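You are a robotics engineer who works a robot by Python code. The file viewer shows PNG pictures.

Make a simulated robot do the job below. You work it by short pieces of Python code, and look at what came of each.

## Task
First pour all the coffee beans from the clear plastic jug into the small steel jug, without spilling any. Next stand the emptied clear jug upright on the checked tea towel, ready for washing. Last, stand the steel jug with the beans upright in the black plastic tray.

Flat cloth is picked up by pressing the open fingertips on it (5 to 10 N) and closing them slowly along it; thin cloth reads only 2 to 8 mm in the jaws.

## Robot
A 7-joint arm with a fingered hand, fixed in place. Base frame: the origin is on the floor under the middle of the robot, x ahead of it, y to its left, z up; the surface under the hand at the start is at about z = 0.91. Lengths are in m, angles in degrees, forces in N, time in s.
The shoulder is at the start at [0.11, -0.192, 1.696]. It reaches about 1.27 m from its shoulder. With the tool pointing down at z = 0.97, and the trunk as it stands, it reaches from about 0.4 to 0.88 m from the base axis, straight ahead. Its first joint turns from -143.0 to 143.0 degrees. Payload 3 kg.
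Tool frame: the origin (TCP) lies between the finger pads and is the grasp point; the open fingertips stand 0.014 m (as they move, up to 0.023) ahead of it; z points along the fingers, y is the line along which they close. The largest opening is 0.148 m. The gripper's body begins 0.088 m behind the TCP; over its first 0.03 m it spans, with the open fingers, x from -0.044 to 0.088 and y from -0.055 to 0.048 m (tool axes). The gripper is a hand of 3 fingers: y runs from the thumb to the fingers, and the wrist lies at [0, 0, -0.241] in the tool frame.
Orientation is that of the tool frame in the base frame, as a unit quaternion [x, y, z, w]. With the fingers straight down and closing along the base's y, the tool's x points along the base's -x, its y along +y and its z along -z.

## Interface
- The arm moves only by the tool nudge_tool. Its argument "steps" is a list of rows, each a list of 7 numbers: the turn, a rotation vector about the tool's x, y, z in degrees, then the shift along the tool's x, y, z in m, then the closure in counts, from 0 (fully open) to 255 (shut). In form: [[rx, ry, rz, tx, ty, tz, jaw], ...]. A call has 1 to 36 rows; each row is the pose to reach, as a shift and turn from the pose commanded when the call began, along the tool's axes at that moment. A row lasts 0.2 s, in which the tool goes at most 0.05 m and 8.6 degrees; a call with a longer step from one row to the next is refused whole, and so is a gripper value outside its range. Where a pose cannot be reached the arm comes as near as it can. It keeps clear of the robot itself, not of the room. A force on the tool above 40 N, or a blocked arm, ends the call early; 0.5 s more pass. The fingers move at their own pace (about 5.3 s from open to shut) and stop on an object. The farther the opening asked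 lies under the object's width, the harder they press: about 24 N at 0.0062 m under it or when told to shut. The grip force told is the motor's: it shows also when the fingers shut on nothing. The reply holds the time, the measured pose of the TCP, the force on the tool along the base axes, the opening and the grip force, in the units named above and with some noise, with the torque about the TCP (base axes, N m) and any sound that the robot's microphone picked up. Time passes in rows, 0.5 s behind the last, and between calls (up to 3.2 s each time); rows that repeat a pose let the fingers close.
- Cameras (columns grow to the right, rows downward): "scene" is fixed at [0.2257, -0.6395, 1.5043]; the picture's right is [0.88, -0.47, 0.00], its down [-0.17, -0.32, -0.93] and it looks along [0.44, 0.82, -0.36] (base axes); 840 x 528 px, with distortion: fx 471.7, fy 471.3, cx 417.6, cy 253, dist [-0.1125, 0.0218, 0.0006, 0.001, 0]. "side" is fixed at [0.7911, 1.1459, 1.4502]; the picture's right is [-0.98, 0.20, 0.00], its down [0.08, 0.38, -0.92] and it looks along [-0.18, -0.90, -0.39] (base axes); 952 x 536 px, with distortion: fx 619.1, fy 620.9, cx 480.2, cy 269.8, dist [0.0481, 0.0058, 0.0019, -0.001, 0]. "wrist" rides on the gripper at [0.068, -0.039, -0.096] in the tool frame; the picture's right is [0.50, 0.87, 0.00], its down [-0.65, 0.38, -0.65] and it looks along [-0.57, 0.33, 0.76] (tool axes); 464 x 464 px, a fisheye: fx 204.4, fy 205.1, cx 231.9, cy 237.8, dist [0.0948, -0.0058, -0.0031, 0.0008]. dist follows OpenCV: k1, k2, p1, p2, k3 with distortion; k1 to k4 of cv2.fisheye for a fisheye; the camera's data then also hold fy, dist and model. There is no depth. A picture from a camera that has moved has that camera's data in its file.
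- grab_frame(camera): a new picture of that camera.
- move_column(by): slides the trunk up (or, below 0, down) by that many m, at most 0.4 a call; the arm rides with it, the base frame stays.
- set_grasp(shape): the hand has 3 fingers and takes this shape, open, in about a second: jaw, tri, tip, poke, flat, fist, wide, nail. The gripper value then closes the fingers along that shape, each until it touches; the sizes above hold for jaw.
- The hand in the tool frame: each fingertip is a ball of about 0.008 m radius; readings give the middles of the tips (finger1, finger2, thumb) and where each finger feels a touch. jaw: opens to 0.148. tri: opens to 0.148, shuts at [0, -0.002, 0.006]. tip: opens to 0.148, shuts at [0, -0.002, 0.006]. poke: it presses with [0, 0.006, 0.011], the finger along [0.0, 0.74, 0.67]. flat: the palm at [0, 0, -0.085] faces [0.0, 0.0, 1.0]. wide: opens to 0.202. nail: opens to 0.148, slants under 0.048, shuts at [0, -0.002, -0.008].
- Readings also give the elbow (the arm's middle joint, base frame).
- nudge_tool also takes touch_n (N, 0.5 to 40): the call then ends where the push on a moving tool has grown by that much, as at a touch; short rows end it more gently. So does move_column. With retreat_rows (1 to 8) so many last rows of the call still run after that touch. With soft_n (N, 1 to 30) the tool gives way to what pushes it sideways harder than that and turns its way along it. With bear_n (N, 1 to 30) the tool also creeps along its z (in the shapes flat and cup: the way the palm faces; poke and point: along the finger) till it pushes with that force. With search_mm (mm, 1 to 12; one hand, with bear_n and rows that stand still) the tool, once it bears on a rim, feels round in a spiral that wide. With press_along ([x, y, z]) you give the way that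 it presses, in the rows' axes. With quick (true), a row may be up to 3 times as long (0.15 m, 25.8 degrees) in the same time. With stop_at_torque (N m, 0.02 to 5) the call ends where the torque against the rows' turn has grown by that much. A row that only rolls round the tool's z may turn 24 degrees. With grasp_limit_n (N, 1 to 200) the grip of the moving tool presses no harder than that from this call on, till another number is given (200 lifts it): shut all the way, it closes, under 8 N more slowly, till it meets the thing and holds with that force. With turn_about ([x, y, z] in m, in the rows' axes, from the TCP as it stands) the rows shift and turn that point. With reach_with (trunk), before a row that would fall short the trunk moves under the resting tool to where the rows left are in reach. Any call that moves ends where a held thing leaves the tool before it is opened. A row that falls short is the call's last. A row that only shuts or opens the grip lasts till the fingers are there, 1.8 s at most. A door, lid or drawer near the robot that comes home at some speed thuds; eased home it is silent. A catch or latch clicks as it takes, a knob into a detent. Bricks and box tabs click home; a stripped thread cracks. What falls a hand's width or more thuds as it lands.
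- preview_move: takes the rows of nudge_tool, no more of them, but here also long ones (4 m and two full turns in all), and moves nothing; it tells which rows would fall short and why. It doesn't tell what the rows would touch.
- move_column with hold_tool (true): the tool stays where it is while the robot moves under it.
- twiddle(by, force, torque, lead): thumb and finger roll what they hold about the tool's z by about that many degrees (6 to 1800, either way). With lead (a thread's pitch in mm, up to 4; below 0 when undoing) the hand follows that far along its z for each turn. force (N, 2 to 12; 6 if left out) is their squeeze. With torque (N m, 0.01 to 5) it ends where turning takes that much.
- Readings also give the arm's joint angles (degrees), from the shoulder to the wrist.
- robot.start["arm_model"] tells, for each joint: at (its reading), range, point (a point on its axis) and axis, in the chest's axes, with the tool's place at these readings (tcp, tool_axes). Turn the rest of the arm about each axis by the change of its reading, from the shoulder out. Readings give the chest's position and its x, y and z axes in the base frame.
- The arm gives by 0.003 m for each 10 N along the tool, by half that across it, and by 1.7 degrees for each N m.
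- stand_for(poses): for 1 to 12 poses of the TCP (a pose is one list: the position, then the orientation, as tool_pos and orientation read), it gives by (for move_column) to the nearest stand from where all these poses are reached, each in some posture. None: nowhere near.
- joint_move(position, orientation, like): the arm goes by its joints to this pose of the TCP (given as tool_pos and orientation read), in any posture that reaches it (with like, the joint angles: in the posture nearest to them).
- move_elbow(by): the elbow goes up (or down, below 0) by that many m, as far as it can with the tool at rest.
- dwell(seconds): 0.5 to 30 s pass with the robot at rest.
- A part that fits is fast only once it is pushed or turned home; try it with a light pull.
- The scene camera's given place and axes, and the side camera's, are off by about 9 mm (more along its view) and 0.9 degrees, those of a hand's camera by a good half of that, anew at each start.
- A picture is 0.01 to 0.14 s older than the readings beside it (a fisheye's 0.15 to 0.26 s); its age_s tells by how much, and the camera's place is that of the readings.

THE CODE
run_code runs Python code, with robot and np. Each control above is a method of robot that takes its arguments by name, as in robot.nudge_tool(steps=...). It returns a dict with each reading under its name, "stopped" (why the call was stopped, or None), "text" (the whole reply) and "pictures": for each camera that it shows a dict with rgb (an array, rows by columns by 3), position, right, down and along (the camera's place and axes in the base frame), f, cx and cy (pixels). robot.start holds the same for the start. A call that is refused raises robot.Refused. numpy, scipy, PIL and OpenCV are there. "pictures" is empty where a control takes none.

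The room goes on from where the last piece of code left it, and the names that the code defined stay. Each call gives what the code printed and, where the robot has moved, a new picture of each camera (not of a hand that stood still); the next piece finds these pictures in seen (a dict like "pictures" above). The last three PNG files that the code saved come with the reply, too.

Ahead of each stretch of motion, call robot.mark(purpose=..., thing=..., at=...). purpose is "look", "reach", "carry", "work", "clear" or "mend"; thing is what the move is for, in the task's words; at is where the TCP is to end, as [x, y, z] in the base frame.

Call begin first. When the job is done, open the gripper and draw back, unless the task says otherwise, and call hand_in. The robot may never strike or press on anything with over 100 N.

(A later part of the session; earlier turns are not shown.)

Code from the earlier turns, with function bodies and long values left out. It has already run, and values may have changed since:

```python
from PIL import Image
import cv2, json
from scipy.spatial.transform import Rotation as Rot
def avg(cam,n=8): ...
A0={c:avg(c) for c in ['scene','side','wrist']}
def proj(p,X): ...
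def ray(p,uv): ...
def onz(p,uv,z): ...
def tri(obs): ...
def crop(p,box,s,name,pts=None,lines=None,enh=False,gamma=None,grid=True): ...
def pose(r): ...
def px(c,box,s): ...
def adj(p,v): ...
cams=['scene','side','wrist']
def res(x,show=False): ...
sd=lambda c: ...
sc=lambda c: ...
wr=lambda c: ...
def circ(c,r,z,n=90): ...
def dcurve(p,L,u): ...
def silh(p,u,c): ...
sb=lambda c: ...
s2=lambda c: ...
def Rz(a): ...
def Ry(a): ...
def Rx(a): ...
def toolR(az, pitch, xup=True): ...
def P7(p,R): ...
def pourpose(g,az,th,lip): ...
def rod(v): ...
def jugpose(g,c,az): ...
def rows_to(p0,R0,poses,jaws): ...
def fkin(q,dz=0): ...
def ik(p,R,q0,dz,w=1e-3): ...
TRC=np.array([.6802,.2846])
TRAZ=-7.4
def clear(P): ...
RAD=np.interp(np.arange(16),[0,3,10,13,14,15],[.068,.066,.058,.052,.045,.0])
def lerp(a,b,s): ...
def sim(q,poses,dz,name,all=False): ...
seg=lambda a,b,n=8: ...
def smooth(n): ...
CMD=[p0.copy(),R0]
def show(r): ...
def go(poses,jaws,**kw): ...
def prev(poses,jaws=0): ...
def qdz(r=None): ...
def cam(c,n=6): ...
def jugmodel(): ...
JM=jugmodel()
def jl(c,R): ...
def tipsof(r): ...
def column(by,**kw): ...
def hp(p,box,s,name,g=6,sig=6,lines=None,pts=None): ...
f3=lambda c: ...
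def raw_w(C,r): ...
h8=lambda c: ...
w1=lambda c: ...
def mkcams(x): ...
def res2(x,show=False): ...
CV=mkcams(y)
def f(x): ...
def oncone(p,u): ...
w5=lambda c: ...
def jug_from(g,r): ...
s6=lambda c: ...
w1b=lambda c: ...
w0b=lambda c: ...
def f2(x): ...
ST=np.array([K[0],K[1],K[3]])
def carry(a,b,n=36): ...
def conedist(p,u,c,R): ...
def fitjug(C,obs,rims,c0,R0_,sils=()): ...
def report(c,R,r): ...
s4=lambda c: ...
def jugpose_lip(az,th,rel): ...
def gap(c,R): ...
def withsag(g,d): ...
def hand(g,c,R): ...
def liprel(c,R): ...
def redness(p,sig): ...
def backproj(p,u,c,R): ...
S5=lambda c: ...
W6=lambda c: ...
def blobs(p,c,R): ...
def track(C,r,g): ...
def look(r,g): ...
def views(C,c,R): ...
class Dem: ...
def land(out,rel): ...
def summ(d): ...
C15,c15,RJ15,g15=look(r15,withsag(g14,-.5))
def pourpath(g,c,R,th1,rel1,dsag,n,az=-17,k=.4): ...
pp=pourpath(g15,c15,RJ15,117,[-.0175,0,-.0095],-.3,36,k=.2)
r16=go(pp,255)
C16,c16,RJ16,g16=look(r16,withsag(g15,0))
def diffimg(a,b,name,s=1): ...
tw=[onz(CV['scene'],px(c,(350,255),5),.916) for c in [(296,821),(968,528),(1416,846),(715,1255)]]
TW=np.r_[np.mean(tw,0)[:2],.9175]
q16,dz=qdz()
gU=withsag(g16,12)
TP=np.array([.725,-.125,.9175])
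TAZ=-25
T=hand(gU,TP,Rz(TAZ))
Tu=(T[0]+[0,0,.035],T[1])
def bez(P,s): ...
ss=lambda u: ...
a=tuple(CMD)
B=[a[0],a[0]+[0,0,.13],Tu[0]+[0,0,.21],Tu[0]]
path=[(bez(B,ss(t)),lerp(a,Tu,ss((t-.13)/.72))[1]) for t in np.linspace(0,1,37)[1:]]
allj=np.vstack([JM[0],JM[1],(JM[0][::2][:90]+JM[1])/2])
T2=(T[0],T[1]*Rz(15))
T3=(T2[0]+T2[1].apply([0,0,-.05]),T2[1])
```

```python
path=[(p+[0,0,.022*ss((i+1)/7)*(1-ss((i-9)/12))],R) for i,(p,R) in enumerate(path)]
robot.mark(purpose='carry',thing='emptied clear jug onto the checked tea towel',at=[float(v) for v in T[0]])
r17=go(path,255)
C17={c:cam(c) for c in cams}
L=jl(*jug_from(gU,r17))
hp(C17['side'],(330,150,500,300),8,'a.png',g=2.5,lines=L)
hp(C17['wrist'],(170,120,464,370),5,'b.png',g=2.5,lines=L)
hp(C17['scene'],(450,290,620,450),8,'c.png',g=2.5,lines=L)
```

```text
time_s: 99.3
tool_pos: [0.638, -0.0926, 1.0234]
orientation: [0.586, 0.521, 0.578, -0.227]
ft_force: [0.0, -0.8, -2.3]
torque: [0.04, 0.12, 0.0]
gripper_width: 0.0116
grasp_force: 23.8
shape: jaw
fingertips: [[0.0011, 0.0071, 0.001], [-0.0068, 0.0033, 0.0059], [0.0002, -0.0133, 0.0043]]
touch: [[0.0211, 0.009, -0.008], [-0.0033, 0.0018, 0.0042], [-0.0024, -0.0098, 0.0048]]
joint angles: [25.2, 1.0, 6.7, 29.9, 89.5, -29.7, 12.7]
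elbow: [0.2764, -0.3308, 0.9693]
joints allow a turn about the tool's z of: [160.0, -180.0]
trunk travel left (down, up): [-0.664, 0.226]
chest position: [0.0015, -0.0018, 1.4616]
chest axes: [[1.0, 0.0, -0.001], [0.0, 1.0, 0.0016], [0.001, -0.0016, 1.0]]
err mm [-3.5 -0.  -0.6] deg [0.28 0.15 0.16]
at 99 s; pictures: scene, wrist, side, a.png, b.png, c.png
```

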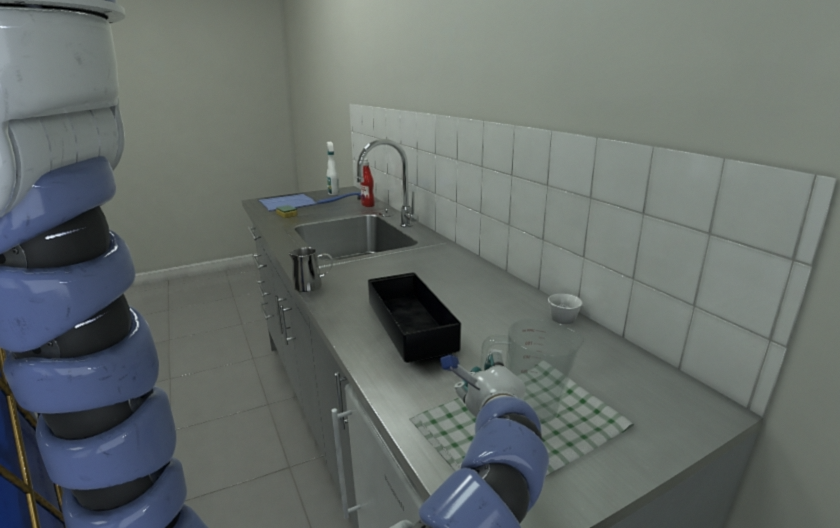

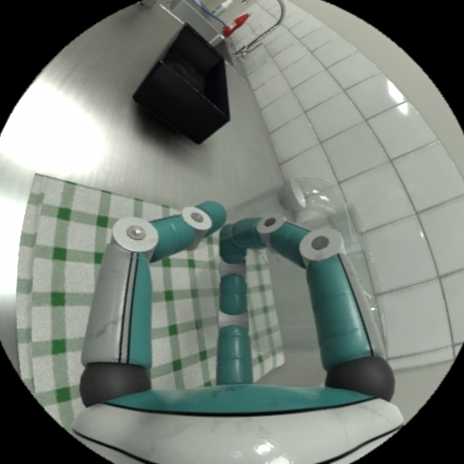

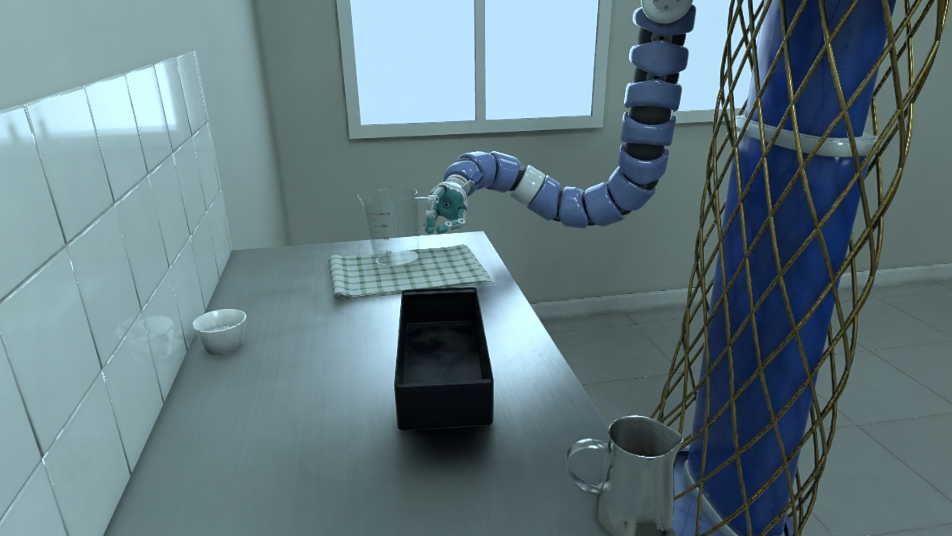

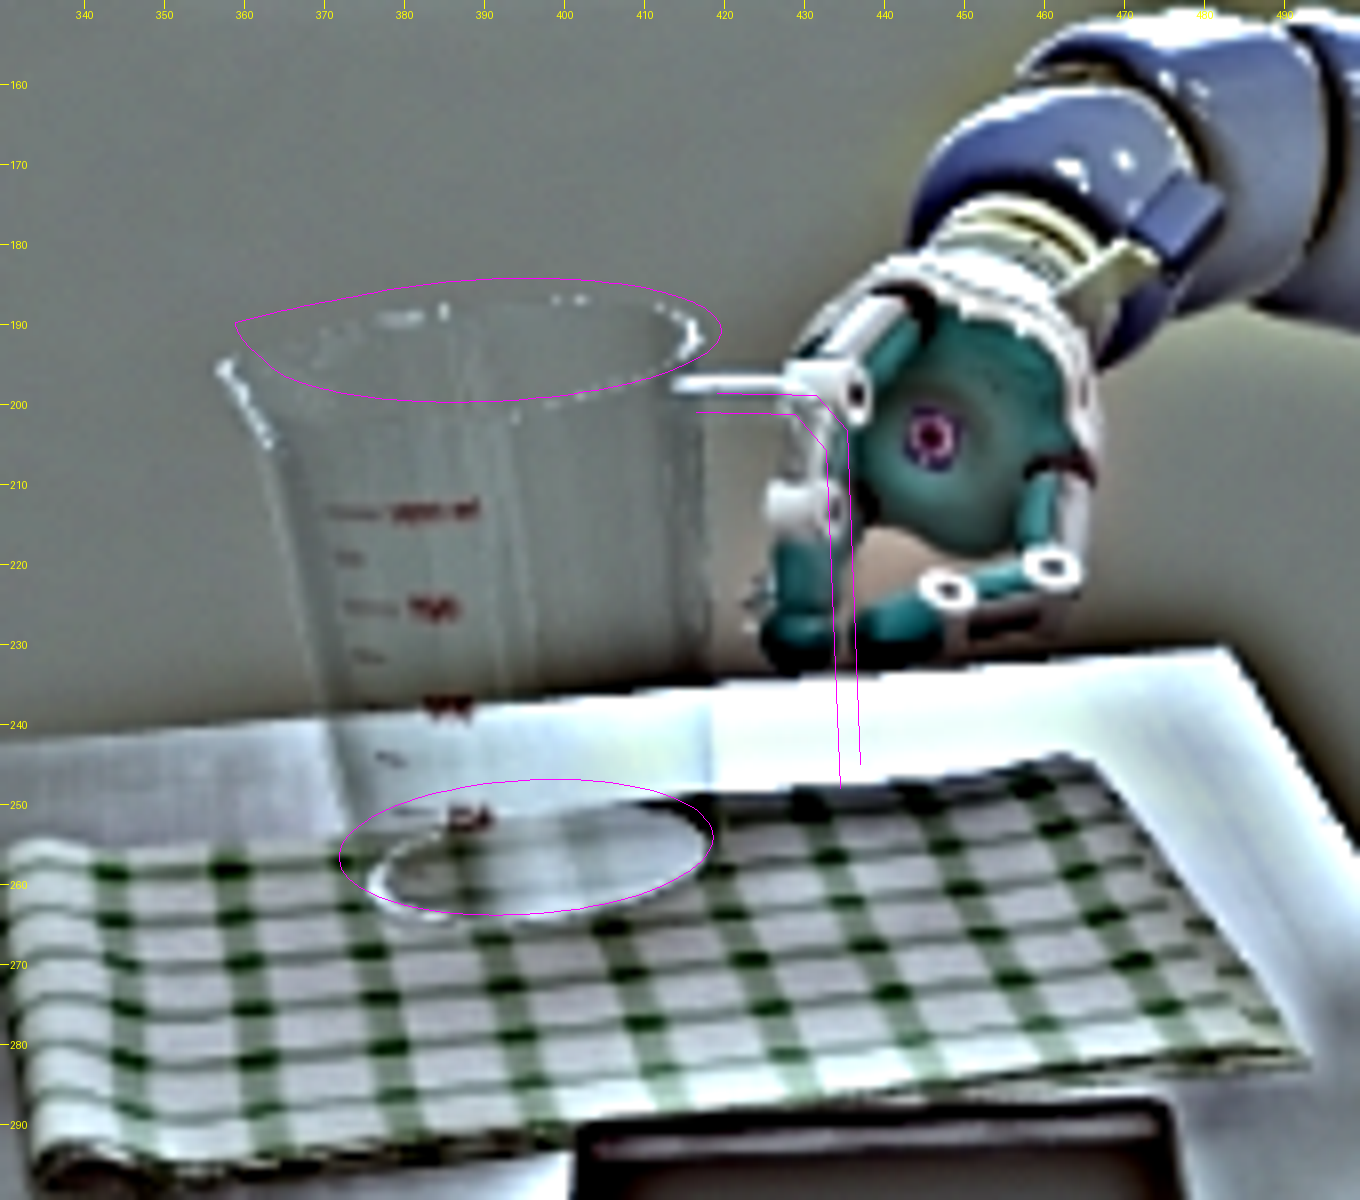

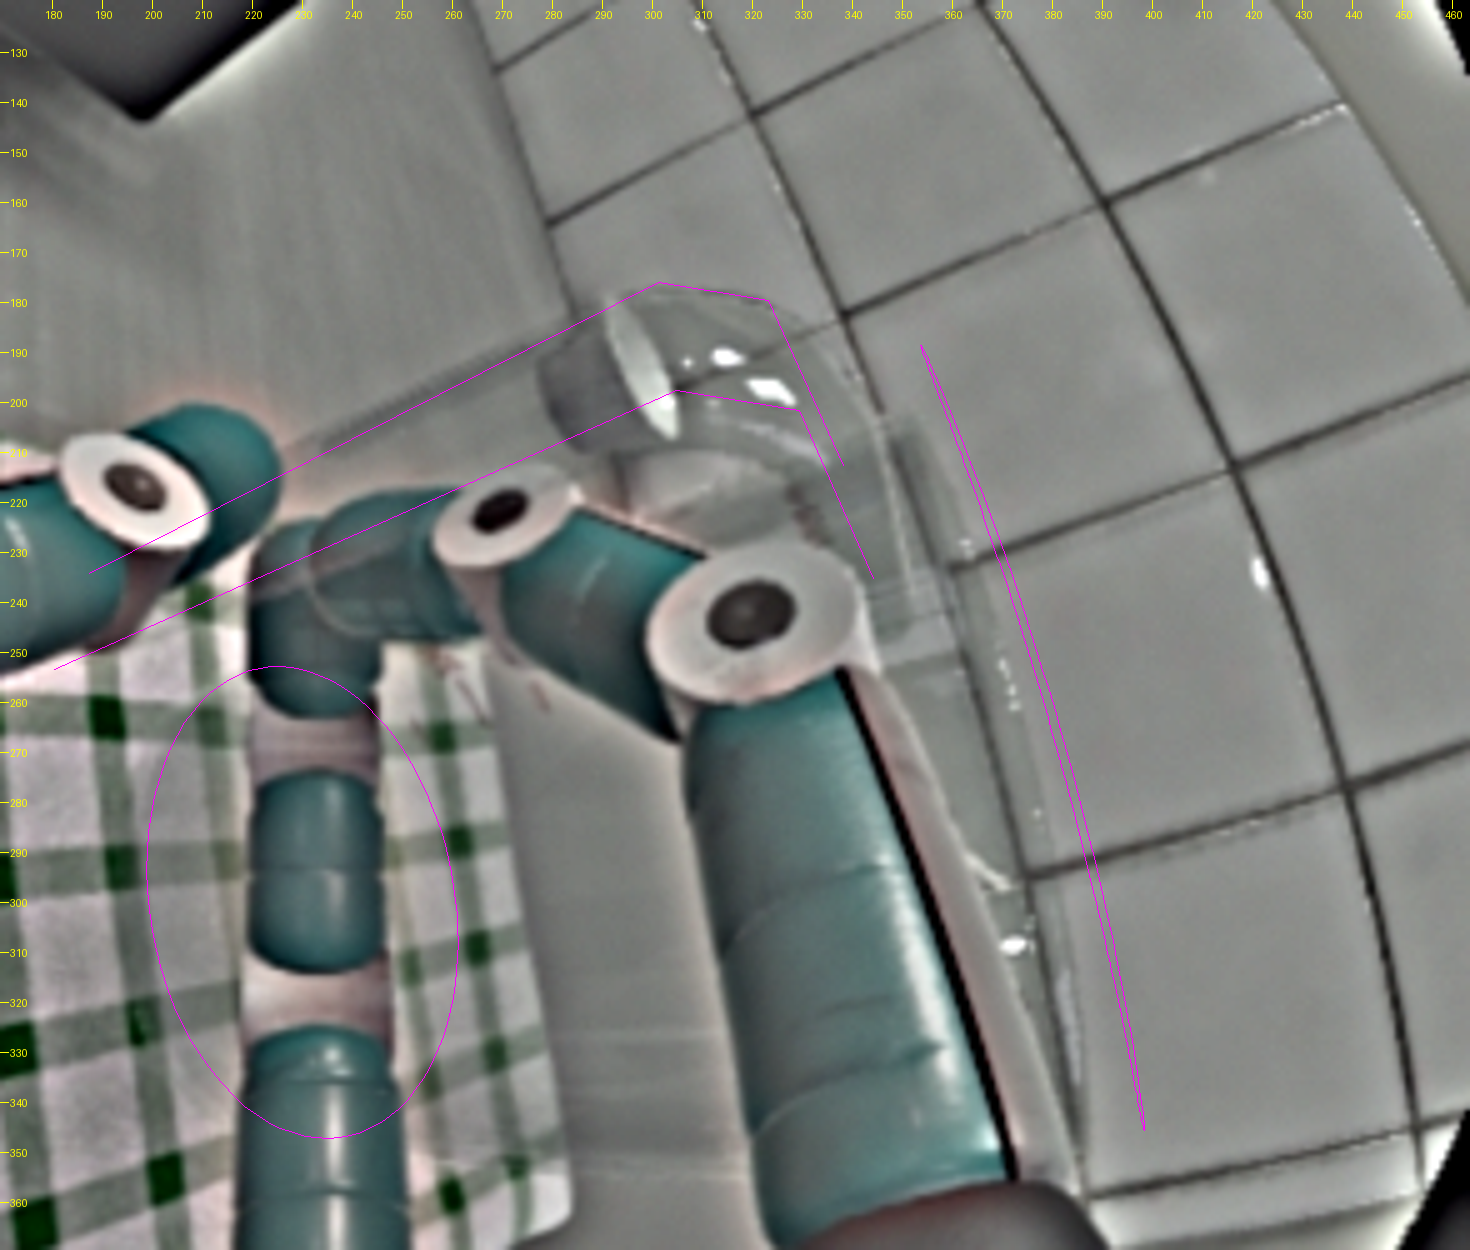

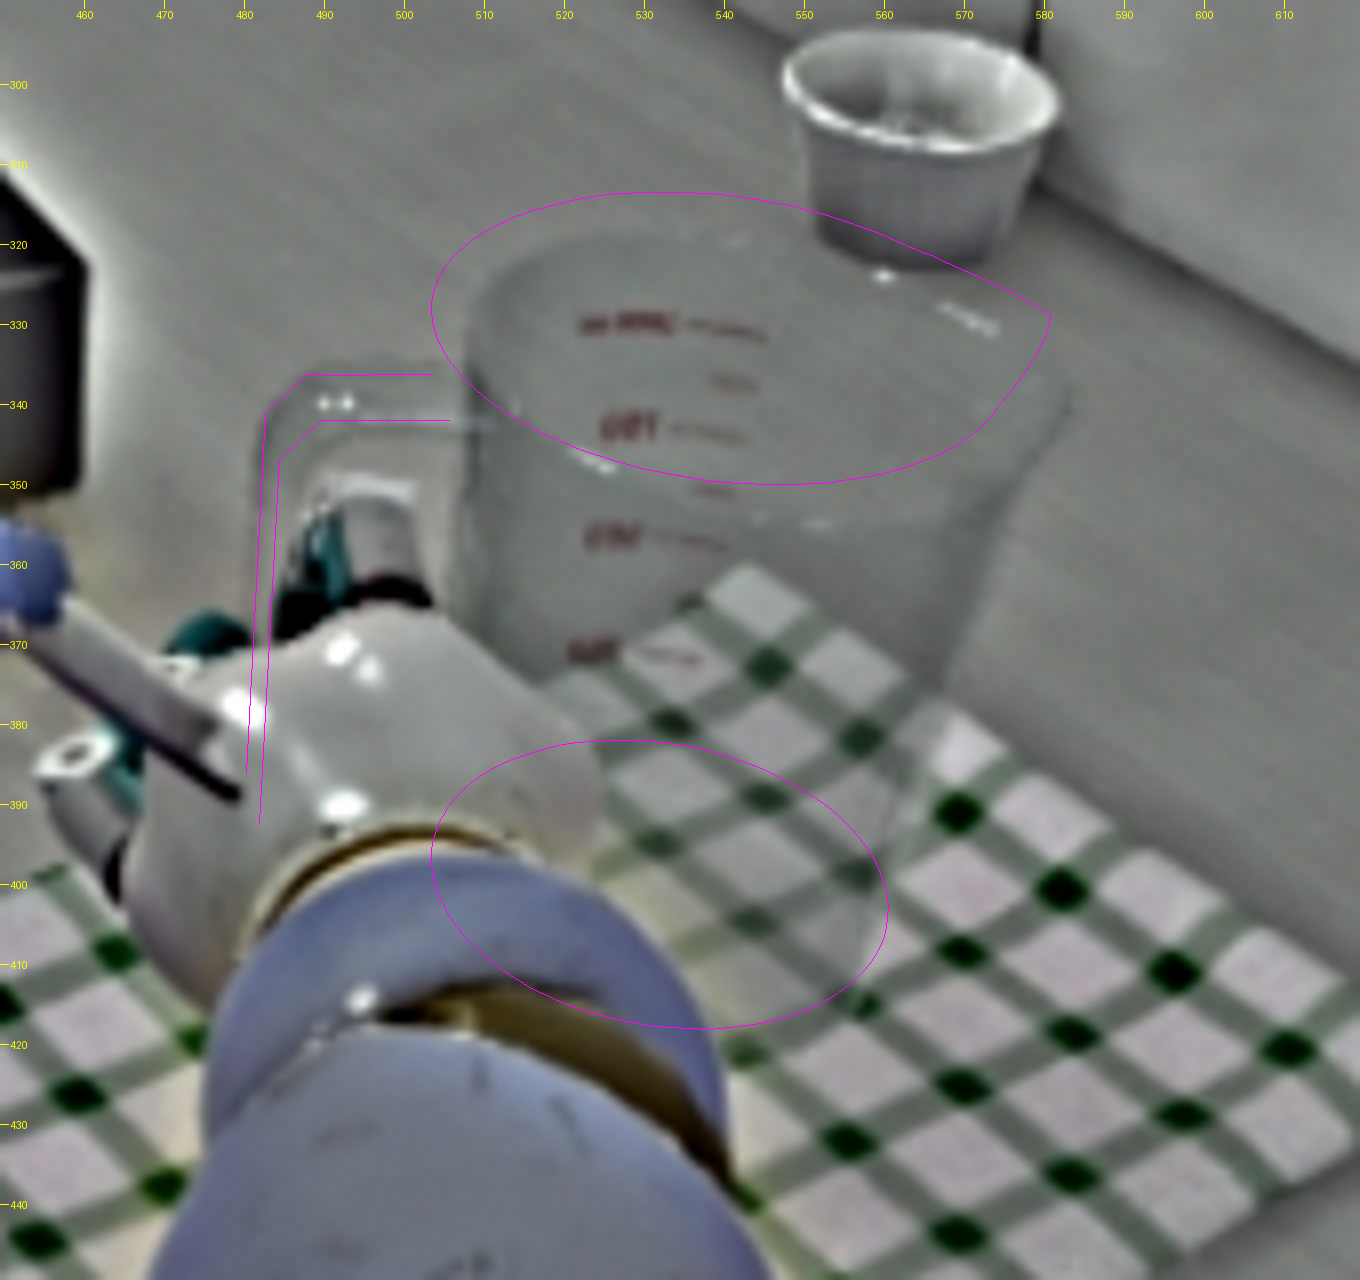

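```python
A8=lambda c:px(c,(330,150),8); B8=lambda c:px(c,(450,290),8)
obs=[('side',k,A8(c)) for k,c in {'b750':(434,608),'b500':(449,708),'b250':(470,818),'1000a':(325,511),'750a':(345,605)}.items()]
obs+=[('scene',k,B8(c)) for k,c in {'b750':(630,427),'b500':(613,537),'b250':(595,652),'1000a':(768,337),'1000b':(688,324),'750a':(748,441),'750b':(670,427),'spout':(1072,398),'hk':(295,410)}.items()]
rims=[('side',A8(c)) for c in [(400,318),(570,298),(695,335),(550,405),(228,366)]]+[('scene',B8(c)) for c in [(468,330),(520,258),(735,235),(885,272),(820,527),(600,470)]]+[('wrist',w5(c)) for c in [(912,415),(970,545),(1018,700),(1040,815),(1075,1000)]]
c17,RJ17=fitjug(C17,obs,rims,*jug_from(gU,r17),[('wrist',w5((600,1175)))]); g17=report(c17,RJ17,r17); print(c17,(c17+RJ17.apply(JM[1]))[:,2].min())
q17,dz=qdz()
az=RJ17.as_euler('ZXY',degrees=True)[0]
pm,Rm=pose(r17)
Td=hand(g17,np.r_[c17[:2],.9165],Rz(az)); Td=(np.r_[CMD[0][:2],Td[0][2]+CMD[0][2]-pm[2]],Td[1])
print(Td[0],CMD[0],(CMD[1].inv()*Td[1]).as_rotvec(degrees=True))
Te=(Td[0]+[0,0,-.001],Td[1]*Rz(17))
print(clear(fkin(q17,dz)[0])); sim(q17,[Td,Te,(Te[0]+Te[1].apply([0,0,-.05]),Te[1])],dz,'set',True)
```

```text
res [ 0.4  0.2  0.3  0.4  0.2 -0.1  0.3 -0.   0.2  0.1 -0.1  0.2  0.2 -0.2 -0.2 -0.6  0.7  1.2  0.4  0.8  0.5  0.8  0.4  0.5  0.5 -2.   0.5  0.9  0.3  0.7  0.9  0.3  0.1
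  0.7  0.7  0.4  0.2  0.2  0.2  0.5  0.1  0.4  0.5  0.   0.9]
az,tilt,roll [-26.7   4.5   0.4] lip [ 0.7899 -0.162   1.0797] lip rel (fwd,lat,up) mm [ 475.8 -702.8   59.6]
tcp in jug [-0.0903 -0.0062  0.0722] turn in hand [ 0.3  4.8 24.5]
[ 0.7164 -0.1244  0.9444] 0.9404483431549937
[ 0.6415 -0.0926  0.9893] [ 0.6415 -0.0926  1.024 ] [-0.7176 -0.4671 -4.1567]
[0.103  0.3555 0.5176 0.487  0.8049]
   [ 24.2   0.5   6.5  28.9  87.8 -29.1   3.2] 0.0
   [ 24.3   0.5   6.2  28.9  87.5 -29.2  20. ] 0.0
   [ 31.    0.6   7.5  29.2  92.9 -30.8  20.1] 0.0
set [ 31.    0.6   7.5  29.2  92.9 -30.8  20.1] 0.0 [0.074 0.348 0.511 0.486 0.803]
at 99 s; pictures: none, as the robot has not moved
```

```python
a=tuple(CMD); fw=Rz(az).apply([1,0,0]); path=[]
for t in np.linspace(0,1,15)[1:]:
    d=.036*ss(t/.85); u=np.clip((d-.024)/.012,0,1)
    path.append((a[0]+[0,0,-d]-fw*.004*u,a[1]*Rz(15*ss((t-.5)/.5))))
r18=go(path+[path[-1]]*2,255,touch_n=5)
C18={c:cam(c) for c in cams}
L=jl(np.r_[c17[:2]+fw[:2]*.001,.9175],Rz(az))
hp(C18['side'],(330,160,500,300),7,'a.png',g=2.5,lines=L)
hp(C18['wrist'],(170,120,464,370),4,'b.png',g=2.5,lines=L)
hp(C18['scene'],(440,300,610,460),7,'c.png',g=2.5,lines=L)
```

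```text
time_s: 102.6
tool_pos: [0.6345, -0.0905, 0.9875]
orientation: [0.648, 0.444, 0.544, -0.295]
ft_force: [-0.8, -0.4, 1.1]
mean force: [-0.16, 0.14, 0.8]
torque: [-0.06, -0.11, 0.05]
gripper_width: 0.0118
grasp_force: 23.7
shape: jaw
fingertips: [[0.0024, 0.0058, 0.0012], [-0.0053, 0.0037, 0.0067], [0.0002, -0.0133, 0.0043]]
touch: [-, [-0.0026, 0.0032, 0.0039], [0.0, -0.0095, 0.0046]]
joint angles: [24.7, 0.3, 6.0, 29.0, 87.7, -29.5, 21.6]
elbow: [0.2644, -0.3174, 0.9536]
joints allow a turn about the tool's z of: [150.0, -190.0]
trunk travel left (down, up): [-0.664, 0.226]
chest position: [0.0012, -0.0018, 1.4616]
chest axes: [[1.0, 0.0, -0.0008], [0.0, 1.0, 0.0015], [0.0008, -0.0015, 1.0]]
err mm [-3.5  0.3 -0.5] deg [-0.32 -0.37  0.14]
at 103 s; pictures: scene, wrist, side, a.png, b.png, c.png
```

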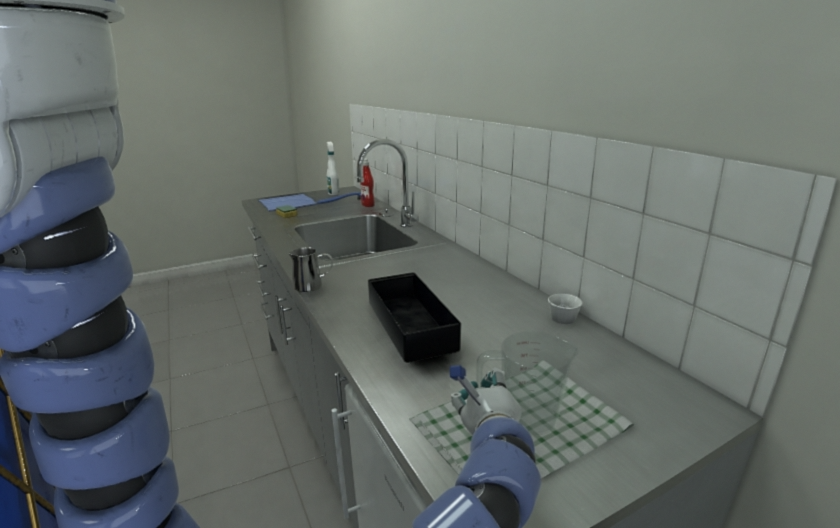

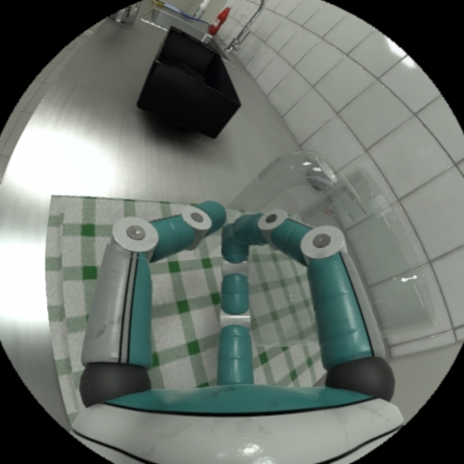

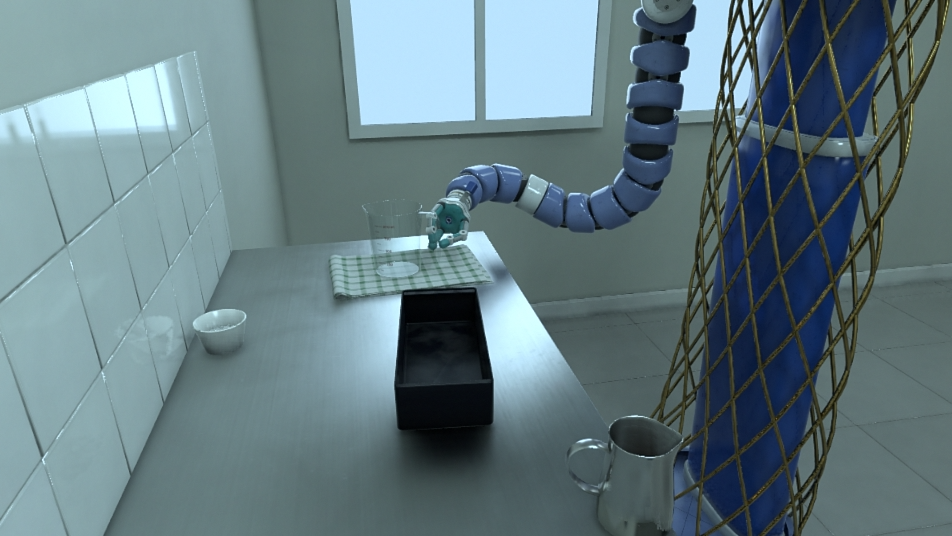

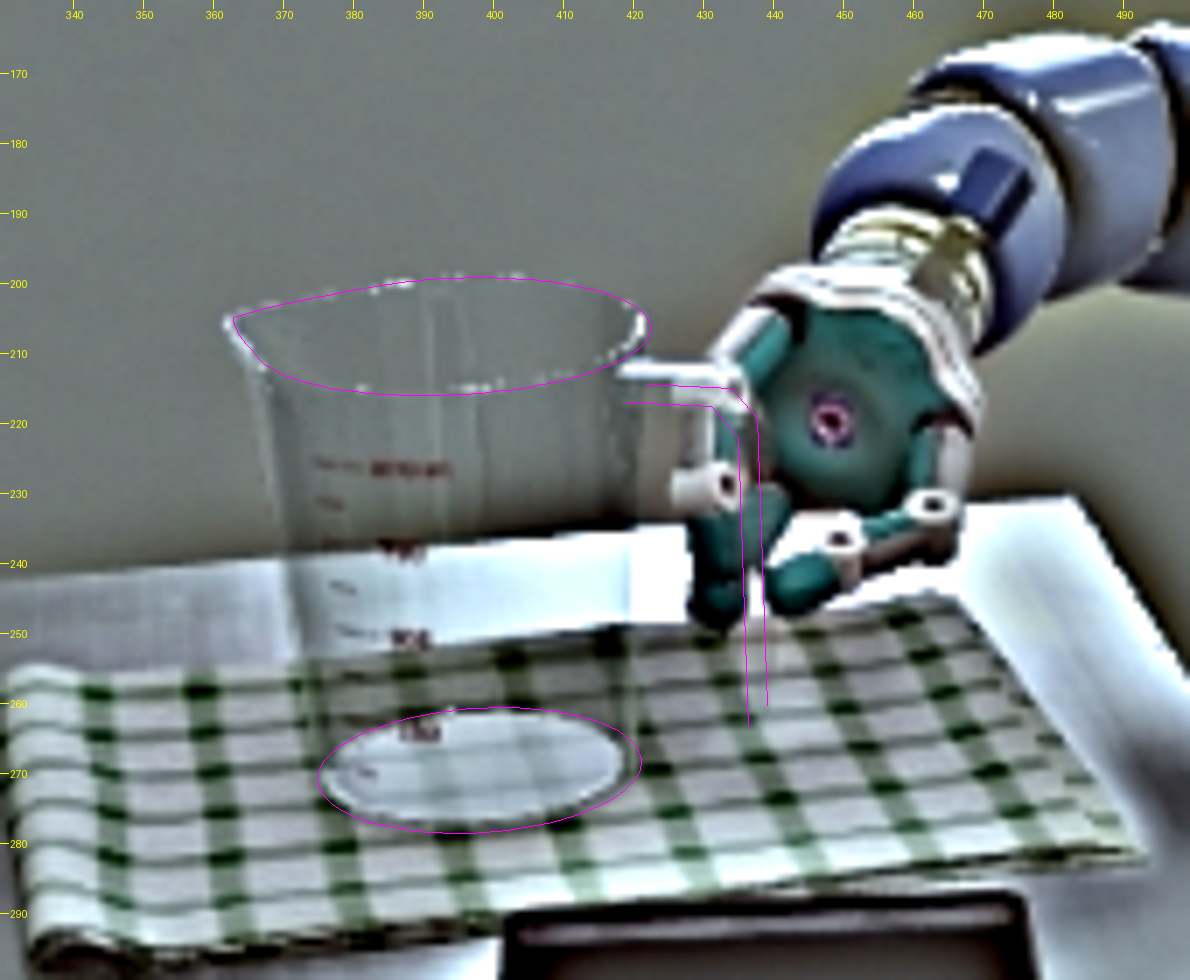

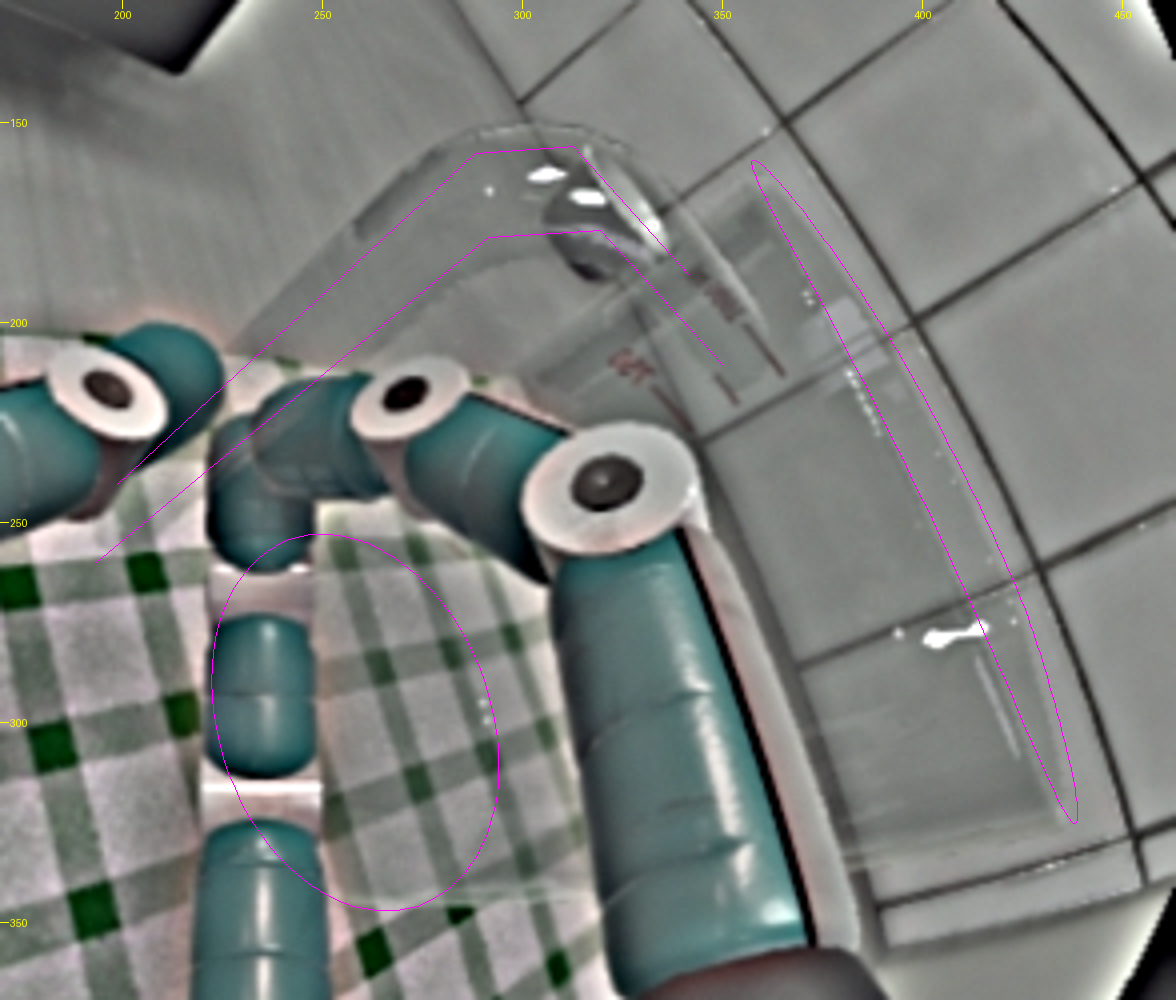

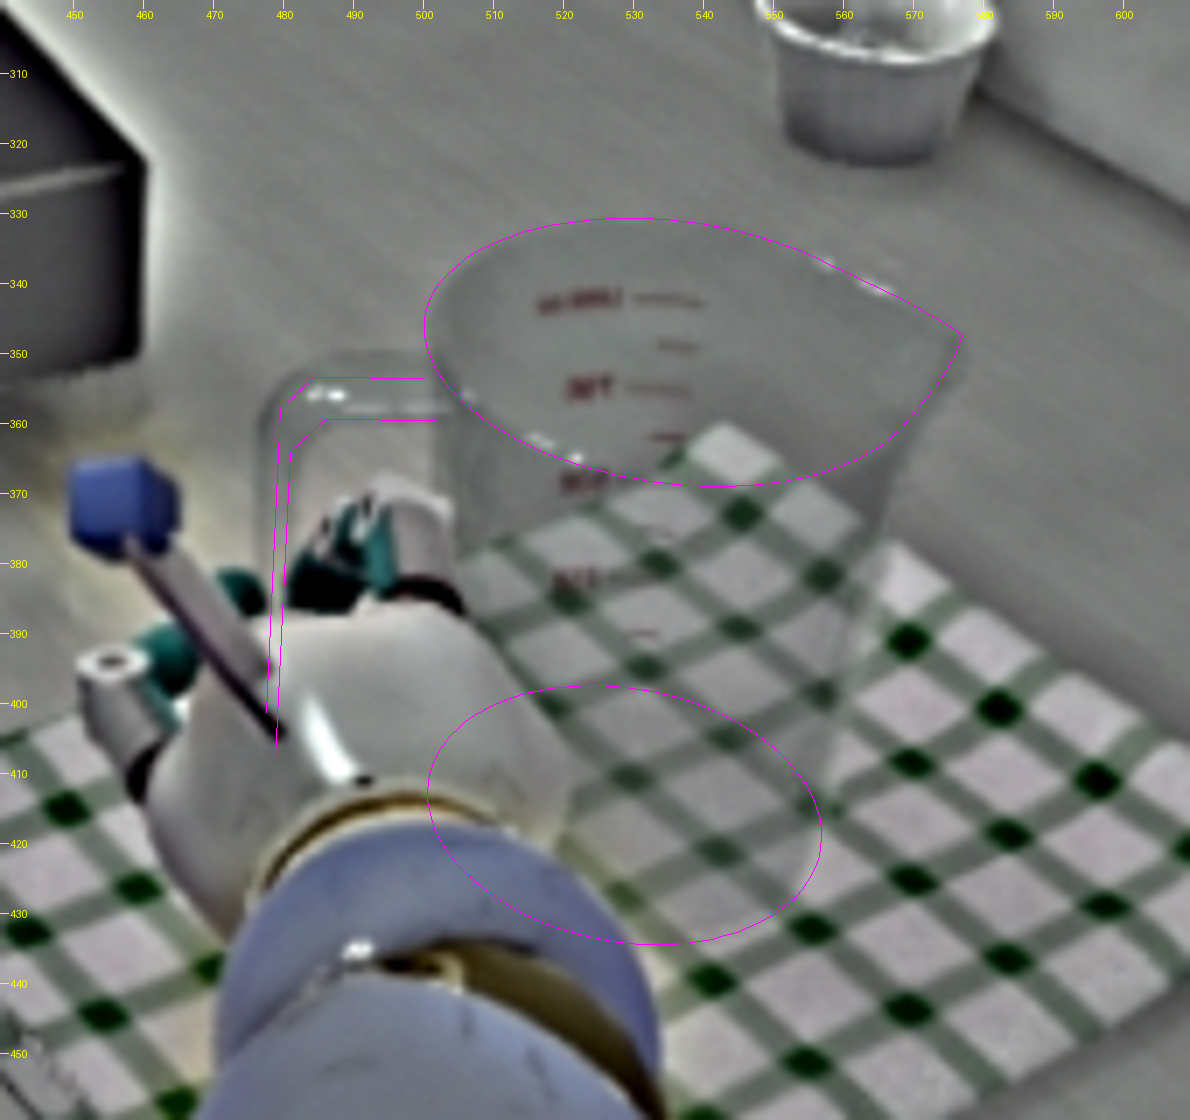

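```python
JT_=np.r_[c17[:2],.9175]; 
a=tuple(CMD); Ra=a[1]*Rz(4)
rel=[(a[0],a[1]*Rz(4*ss(t))) for t in (.33,.67,1,1)]; jaws=[232,220,208,205]
back=(a[0]+Ra.apply([0,0,-.045]),Ra)
rel+=[lerp((a[0],Ra),back,s) for s in smooth(6)]; jaws+=[205]*6
prev(rel,jaws)
RS=toolR(64,70)*Rz(-16)
GS=(np.r_[ST[:2],.985]-RS.apply([0,0,.006])+[.002,0,0],RS)
def fingers(p,R,r):
    out=[]
    for an in (30,150,-90):
        d=np.array([np.cos(np.radians(an)),np.sin(np.radians(an)),0])
        out+=[d*r+[0,0,.006],d*(r+.011*(.082-r)/.05-.002)+[0,0,-.014],d*np.interp(r,[.015,.034,.082],[.046,.06,.068])+[0,0,-.046],d*.04+[0,0,-.09]]
    return p+R.apply(np.array(out))
F=fingers(*GS,.044)[::4]; print(F,np.degrees(np.arctan2(F[:,1]-ST[1],F[:,0]-.002-ST[0])))
PS=(GS[0]+[0,0,.08],RS)
B=[back[0],back[0]+[-.11,-.01,.15],PS[0]+[-.03,-.2,.09],PS[0]]
reach=[(bez(B,ss(t)),lerp(back,PS,ss((t-.1)/.85))[1]) for t in np.linspace(0,1,31)[1:]]
rj=[round(205+(48-205)*np.clip((t-.25)/.6,0,1)) for t in np.linspace(0,1,31)[1:]]
jp=np.vstack([JT_+Rz(az).apply(allj),JT_+Rz(az).apply(np.linspace([-.095,0,.03],[-.095,0,.13],10))])
q,dz=qdz(); q=sim(q,rel[-1:],dz,'back')
for i,(P,j) in enumerate(zip(reach,rj)):
    F=fingers(*P,.082-.074*j/255); q,e=ik(*P,q,dz); A_=fkin(q,dz)[0]
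    if i%2: print(i,P[0].round(3),q.round(0),round(e,4),'hand-jug',np.linalg.norm(F[:,None]-jp,axis=2).min().round(3),'arm-jug',(np.linalg.norm(A_[:15,None]-jp,axis=2).min(1)-RAD[:15]).min().round(3),'low',F[:,2].min().round(3),clear(A_).round(2))
print(max(np.linalg.norm(b[0]-a[0]) for a,b in zip(reach,reach[1:])))
prev(rel[-1:]+reach+[GS],100)
```

```text
max step 0.010833333333333374 1.961391999999997
every row is in reach
fingertips at the last pose, as now bent (base frame): [[0.622, -0.131, 1.0], [0.621, -0.128, 0.99], [0.605, -0.119, 0.996]]
[[0.5414 0.6714 0.9996]
 [0.5301 0.6004 0.9745]
 [0.4713 0.6483 0.9809]] [ 49.1401 -68.2222 169.0803]
back [ 30.6   0.6   7.2  29.1  92.6 -31.   25.9] 0.0 [0.083 0.39  0.552 0.507 0.827]
1 [ 0.614 -0.13   1.004] [ 31.   0.   7.  29.  93. -31.  27.] 0.0 hand-jug 0.037 arm-jug 0.14 low 0.972 [0.09 0.39 0.56 0.51 0.83]
3 [ 0.603 -0.127  1.019] [ 32.   0.   8.  30.  94. -31.  30.] 0.0 hand-jug 0.043 arm-jug 0.146 low 0.988 [0.11 0.39 0.57 0.52 0.83]
5 [ 0.586 -0.115  1.041] [ 33.  -0.   8.  32.  94. -31.  35.] 0.0 hand-jug 0.043 arm-jug 0.152 low 1.011 [0.13 0.39 0.57 0.54 0.83]
7 [ 0.568 -0.086  1.065] [ 32.  -0.   9.  35.  93. -32.  44.] 0.0 hand-jug 0.054 arm-jug 0.158 low 1.038 [0.17 0.37 0.58 0.55 0.8 ]
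9 [ 0.549 -0.036  1.088] [ 27.   0.  14.  37.  94. -29.  55.] 0.0066 hand-jug 0.077 arm-jug 0.162 low 1.064 [0.19 0.34 0.57 0.56 0.75]
11 [0.532 0.036 1.107] [ 14.   3.  17.  37.  93. -28.  66.] 0.0383 hand-jug 0.113 arm-jug 0.145 low 1.08 [0.16 0.3  0.53 0.54 0.69]
13 [0.519 0.126 1.12 ] [ -5.   6.  25.  37.  91. -27.  85.] 0.0502 hand-jug 0.181 arm-jug 0.176 low 1.091 [0.17 0.25 0.51 0.53 0.6 ]
15 [0.509 0.227 1.127] [-28.  10.  36.  37.  90. -26. 108.] 0.0254 hand-jug 0.27 arm-jug 0.219 low 1.097 [0.22 0.25 0.55 0.56 0.49]
17 [0.503 0.329 1.126] [-49.  11.  36.  34.  80. -30. 112.] 0.0 hand-jug 0.363 arm-jug 0.199 low 1.097 [0.22 0.27 0.57 0.57 0.41]
19 [0.502 0.423 1.119] [-71.  12.  34.  28.  68. -33. 102.] 0.0 hand-jug 0.452 arm-jug 0.214 low 1.091 [0.23 0.26 0.57 0.59 0.32]
21 [0.503 0.503 1.108] [-85.  15.  30.  21.  50. -35.  88.] 0.0 hand-jug 0.528 arm-jug 0.294 low 1.082 [0.25 0.26 0.6  0.58 0.26]
23 [0.506 0.565 1.095] [-89.  20.  24.  16.  29. -35.  76.] 0.0 hand-jug 0.586 arm-jug 0.385 low 1.071 [0.29 0.28 0.64 0.57 0.22]
25 [0.509 0.606 1.083] [-85.  23.  17.  12.  14. -33.  70.] 0.0 hand-jug 0.626 arm-jug 0.437 low 1.06 [0.29 0.28 0.66 0.56 0.19]
27 [0.512 0.63  1.074] [-80.  26.  12.   8.   7. -31.  70.] 0.0 hand-jug 0.649 arm-jug 0.457 low 1.052 [0.29 0.28 0.67 0.56 0.18]
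29 [0.513 0.638 1.071] [-78.  26.  10.   7.   5. -30.  70.] 0.0 hand-jug 0.656 arm-jug 0.461 low 1.049 [0.28 0.28 0.67 0.56 0.18]
0.05155100389711266
max step 0.08000000000000007 3.999999999999997
would fall short: row 11, 12, 13, 14, 15, 16, 17, 18, 19, 20, 21, 22, 23, 24, 25, 26, 27, 28, 29, 30, 31, 32 (row 11: joint 4 at its end (1 is at the shoulder); short by 0.023 m and 2.0 degrees; another posture of the arm reaches the last pose; with reach_with the robot looks for a place from which the rows are in reach)
fingertips at the last pose, as now bent (base frame): [[0.518, 0.64, 0.992], [0.515, 0.634, 0.984], [0.498, 0.642, 0.985]]
at 103 s; pictures: scene, wrist, side
```

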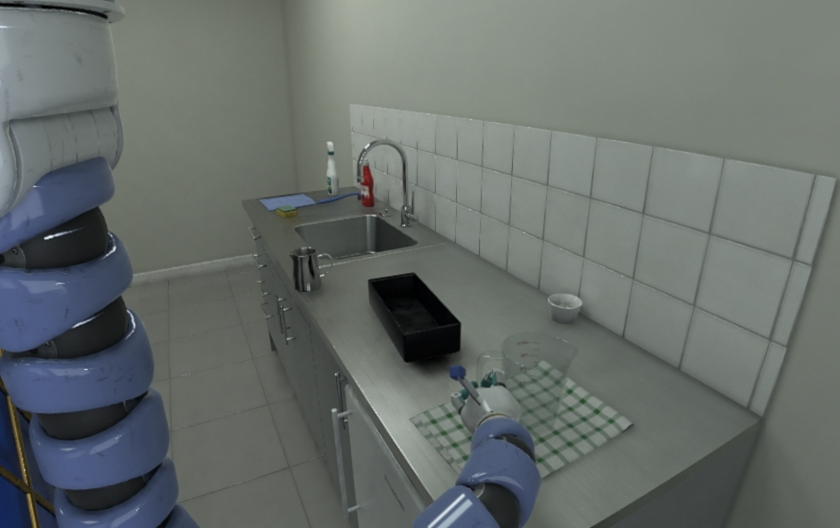

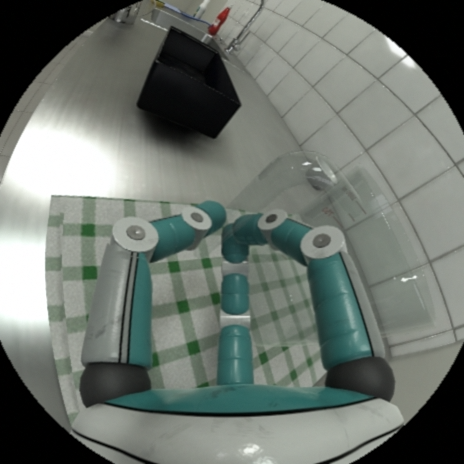

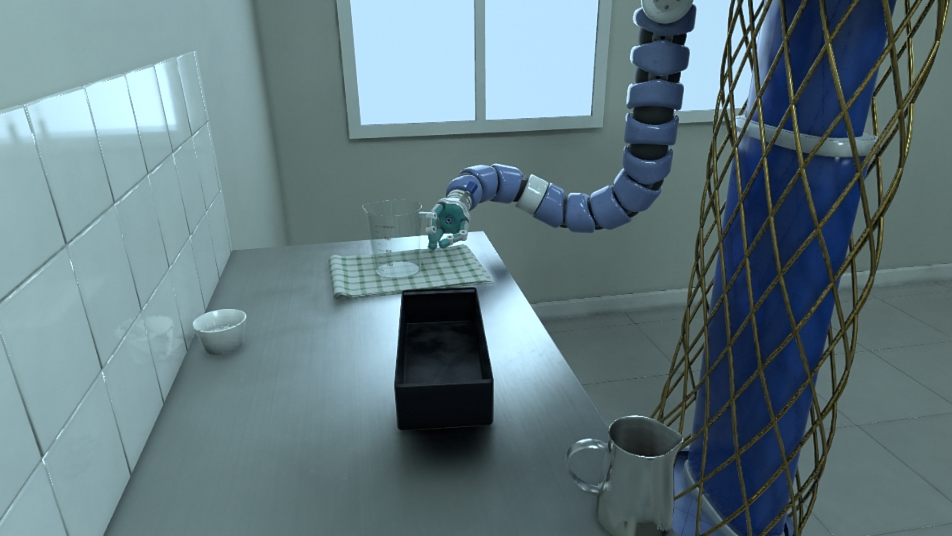

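```python
def mkreach(b1,b2,t0,n=34):
    B=[back[0],back[0]+b1,PS[0]+b2,PS[0]]; ts=np.linspace(0,1,n+1)[1:]
    return [(bez(B,ss(t)),lerp(back,PS,ss((t-t0)/(1-t0)))[1]) for t in ts],[round(205+(48-205)*np.clip((t-.35)/.55,0,1)) for t in ts]
def evalp(reach,rj,q,dz):
    m=np.ones(3)*9;em=0;cm=np.ones(5);Q=[]
    for P,j in zip(reach,rj):
        F=fingers(*P,.082-.074*j/255); q,e=ik(*P,q,dz); A_=fkin(q,dz)[0]; em=max(em,e); cm=np.minimum(cm,clear(A_)); Q.append(q)
        m=np.minimum(m,[np.linalg.norm(F[:,None]-jp,axis=2).min(),(np.linalg.norm(A_[:15,None]-jp,axis=2).min(1)-RAD[:15]).min(),np.linalg.norm(P[0]+P[1].apply([0,0,-.11])-jp,axis=1).min()-.05])
    print(round(em,4),m.round(3),cm.round(2),np.min(Q,0).round(0),np.max(Q,0).round(0))
q,dz=qdz(); qb=sim(q,rel[-1:],dz,'back')
for b1,b2,t0 in [([-.03,-.03,.25],[.1,-.25,.09],.4),([-.04,-.02,.25],[.15,-.25,.1],.45),([-.02,-.03,.28],[.2,-.25,.12],.3),([-.06,0,.2],[.1,-.25,.09],.5)]:
    reach,rj=mkreach(b1,b2,t0); evalp(reach,rj,qb,dz); prev(rel[-1:]+reach+[GS],100)
```

```text
back [ 30.6   0.6   7.2  29.1  92.6 -31.   25.9] 0.0 [0.083 0.39  0.552 0.507 0.827]
0.0064 [0.03  0.138 0.072] [0.09 0.21 0.5  0.51 0.18] [-83.   1.   6.   8.   5. -33.  26.] [ 32.  26.  26.  37.  95. -21. 102.]
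max step 0.08000000000000007 4.292221230235664
would fall short: row 15, 16, 17, 18, 19, 20, 21, 22, 23, 24, 25, 26, 27, 28, 29, 30, 31, 32, 33, 34 (row 15: joint 4 at its end (1 is at the shoulder); short by 0.006 m and 0.0 degrees; another posture of the arm reaches the last pose; with reach_with the robot looks for a place from which the rows are in reach)
fingertips at the last pose, as now bent (base frame): [[0.518, 0.64, 0.992], [0.515, 0.634, 0.984], [0.498, 0.642, 0.985]]
0.0 [0.031 0.138 0.072] [0.09 0.19 0.49 0.51 0.18] [-72.   1.   5.   9.   3. -34.  26.] [ 32.  26.  11.  37.  94. -27.  86.]
max step 0.08000000000000007 4.684559234222378
would fall short: row 16, 17, 18, 19 (row 16: joint 4 at its end (1 is at the shoulder); short by 0.019 m and 0.0 degrees; another posture of the arm reaches the last pose; with reach_with the robot looks for a place from which the rows are in reach)
fingertips at the last pose, as now bent (base frame): [[0.518, 0.64, 0.992], [0.515, 0.634, 0.984], [0.498, 0.642, 0.985]]
0.0 [0.027 0.13  0.071] [0.09 0.19 0.49 0.48 0.18] [-73.   1.   6.   8.   3. -35.  26.] [ 32.  26.  14.  36.  95. -30.  86.]
max step 0.08000000000000007 3.999999999999997
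every row is in reach
fingertips at the last pose, as now bent (base frame): [[0.518, 0.64, 0.992], [0.515, 0.634, 0.984], [0.498, 0.642, 0.985]]
0.005 [0.03  0.135 0.074] [0.08 0.19 0.5  0.51 0.18] [-79.  -0.   6.   8.   4. -32.  26.] [ 32.  26.  19.  37.  94. -20.  98.]
max step 0.08000000000000007 5.153310233908635
would fall short: row 15, 16, 17, 18, 19, 20, 21, 22, 23, 24, 25, 26, 27, 28, 29, 30, 31, 32, 33, 34, 35 (row 15: joint 4 at its end (1 is at the shoulder); short by 0.022 m and 0.0 degrees; another posture of the arm reaches the last pose; with reach_with the robot looks for a place from which the rows are in reach)
fingertips at the last pose, as now bent (base frame): [[0.518, 0.64, 0.992], [0.515, 0.634, 0.984], [0.498, 0.642, 0.985]]
at 103 s; pictures: scene, wrist, side
```

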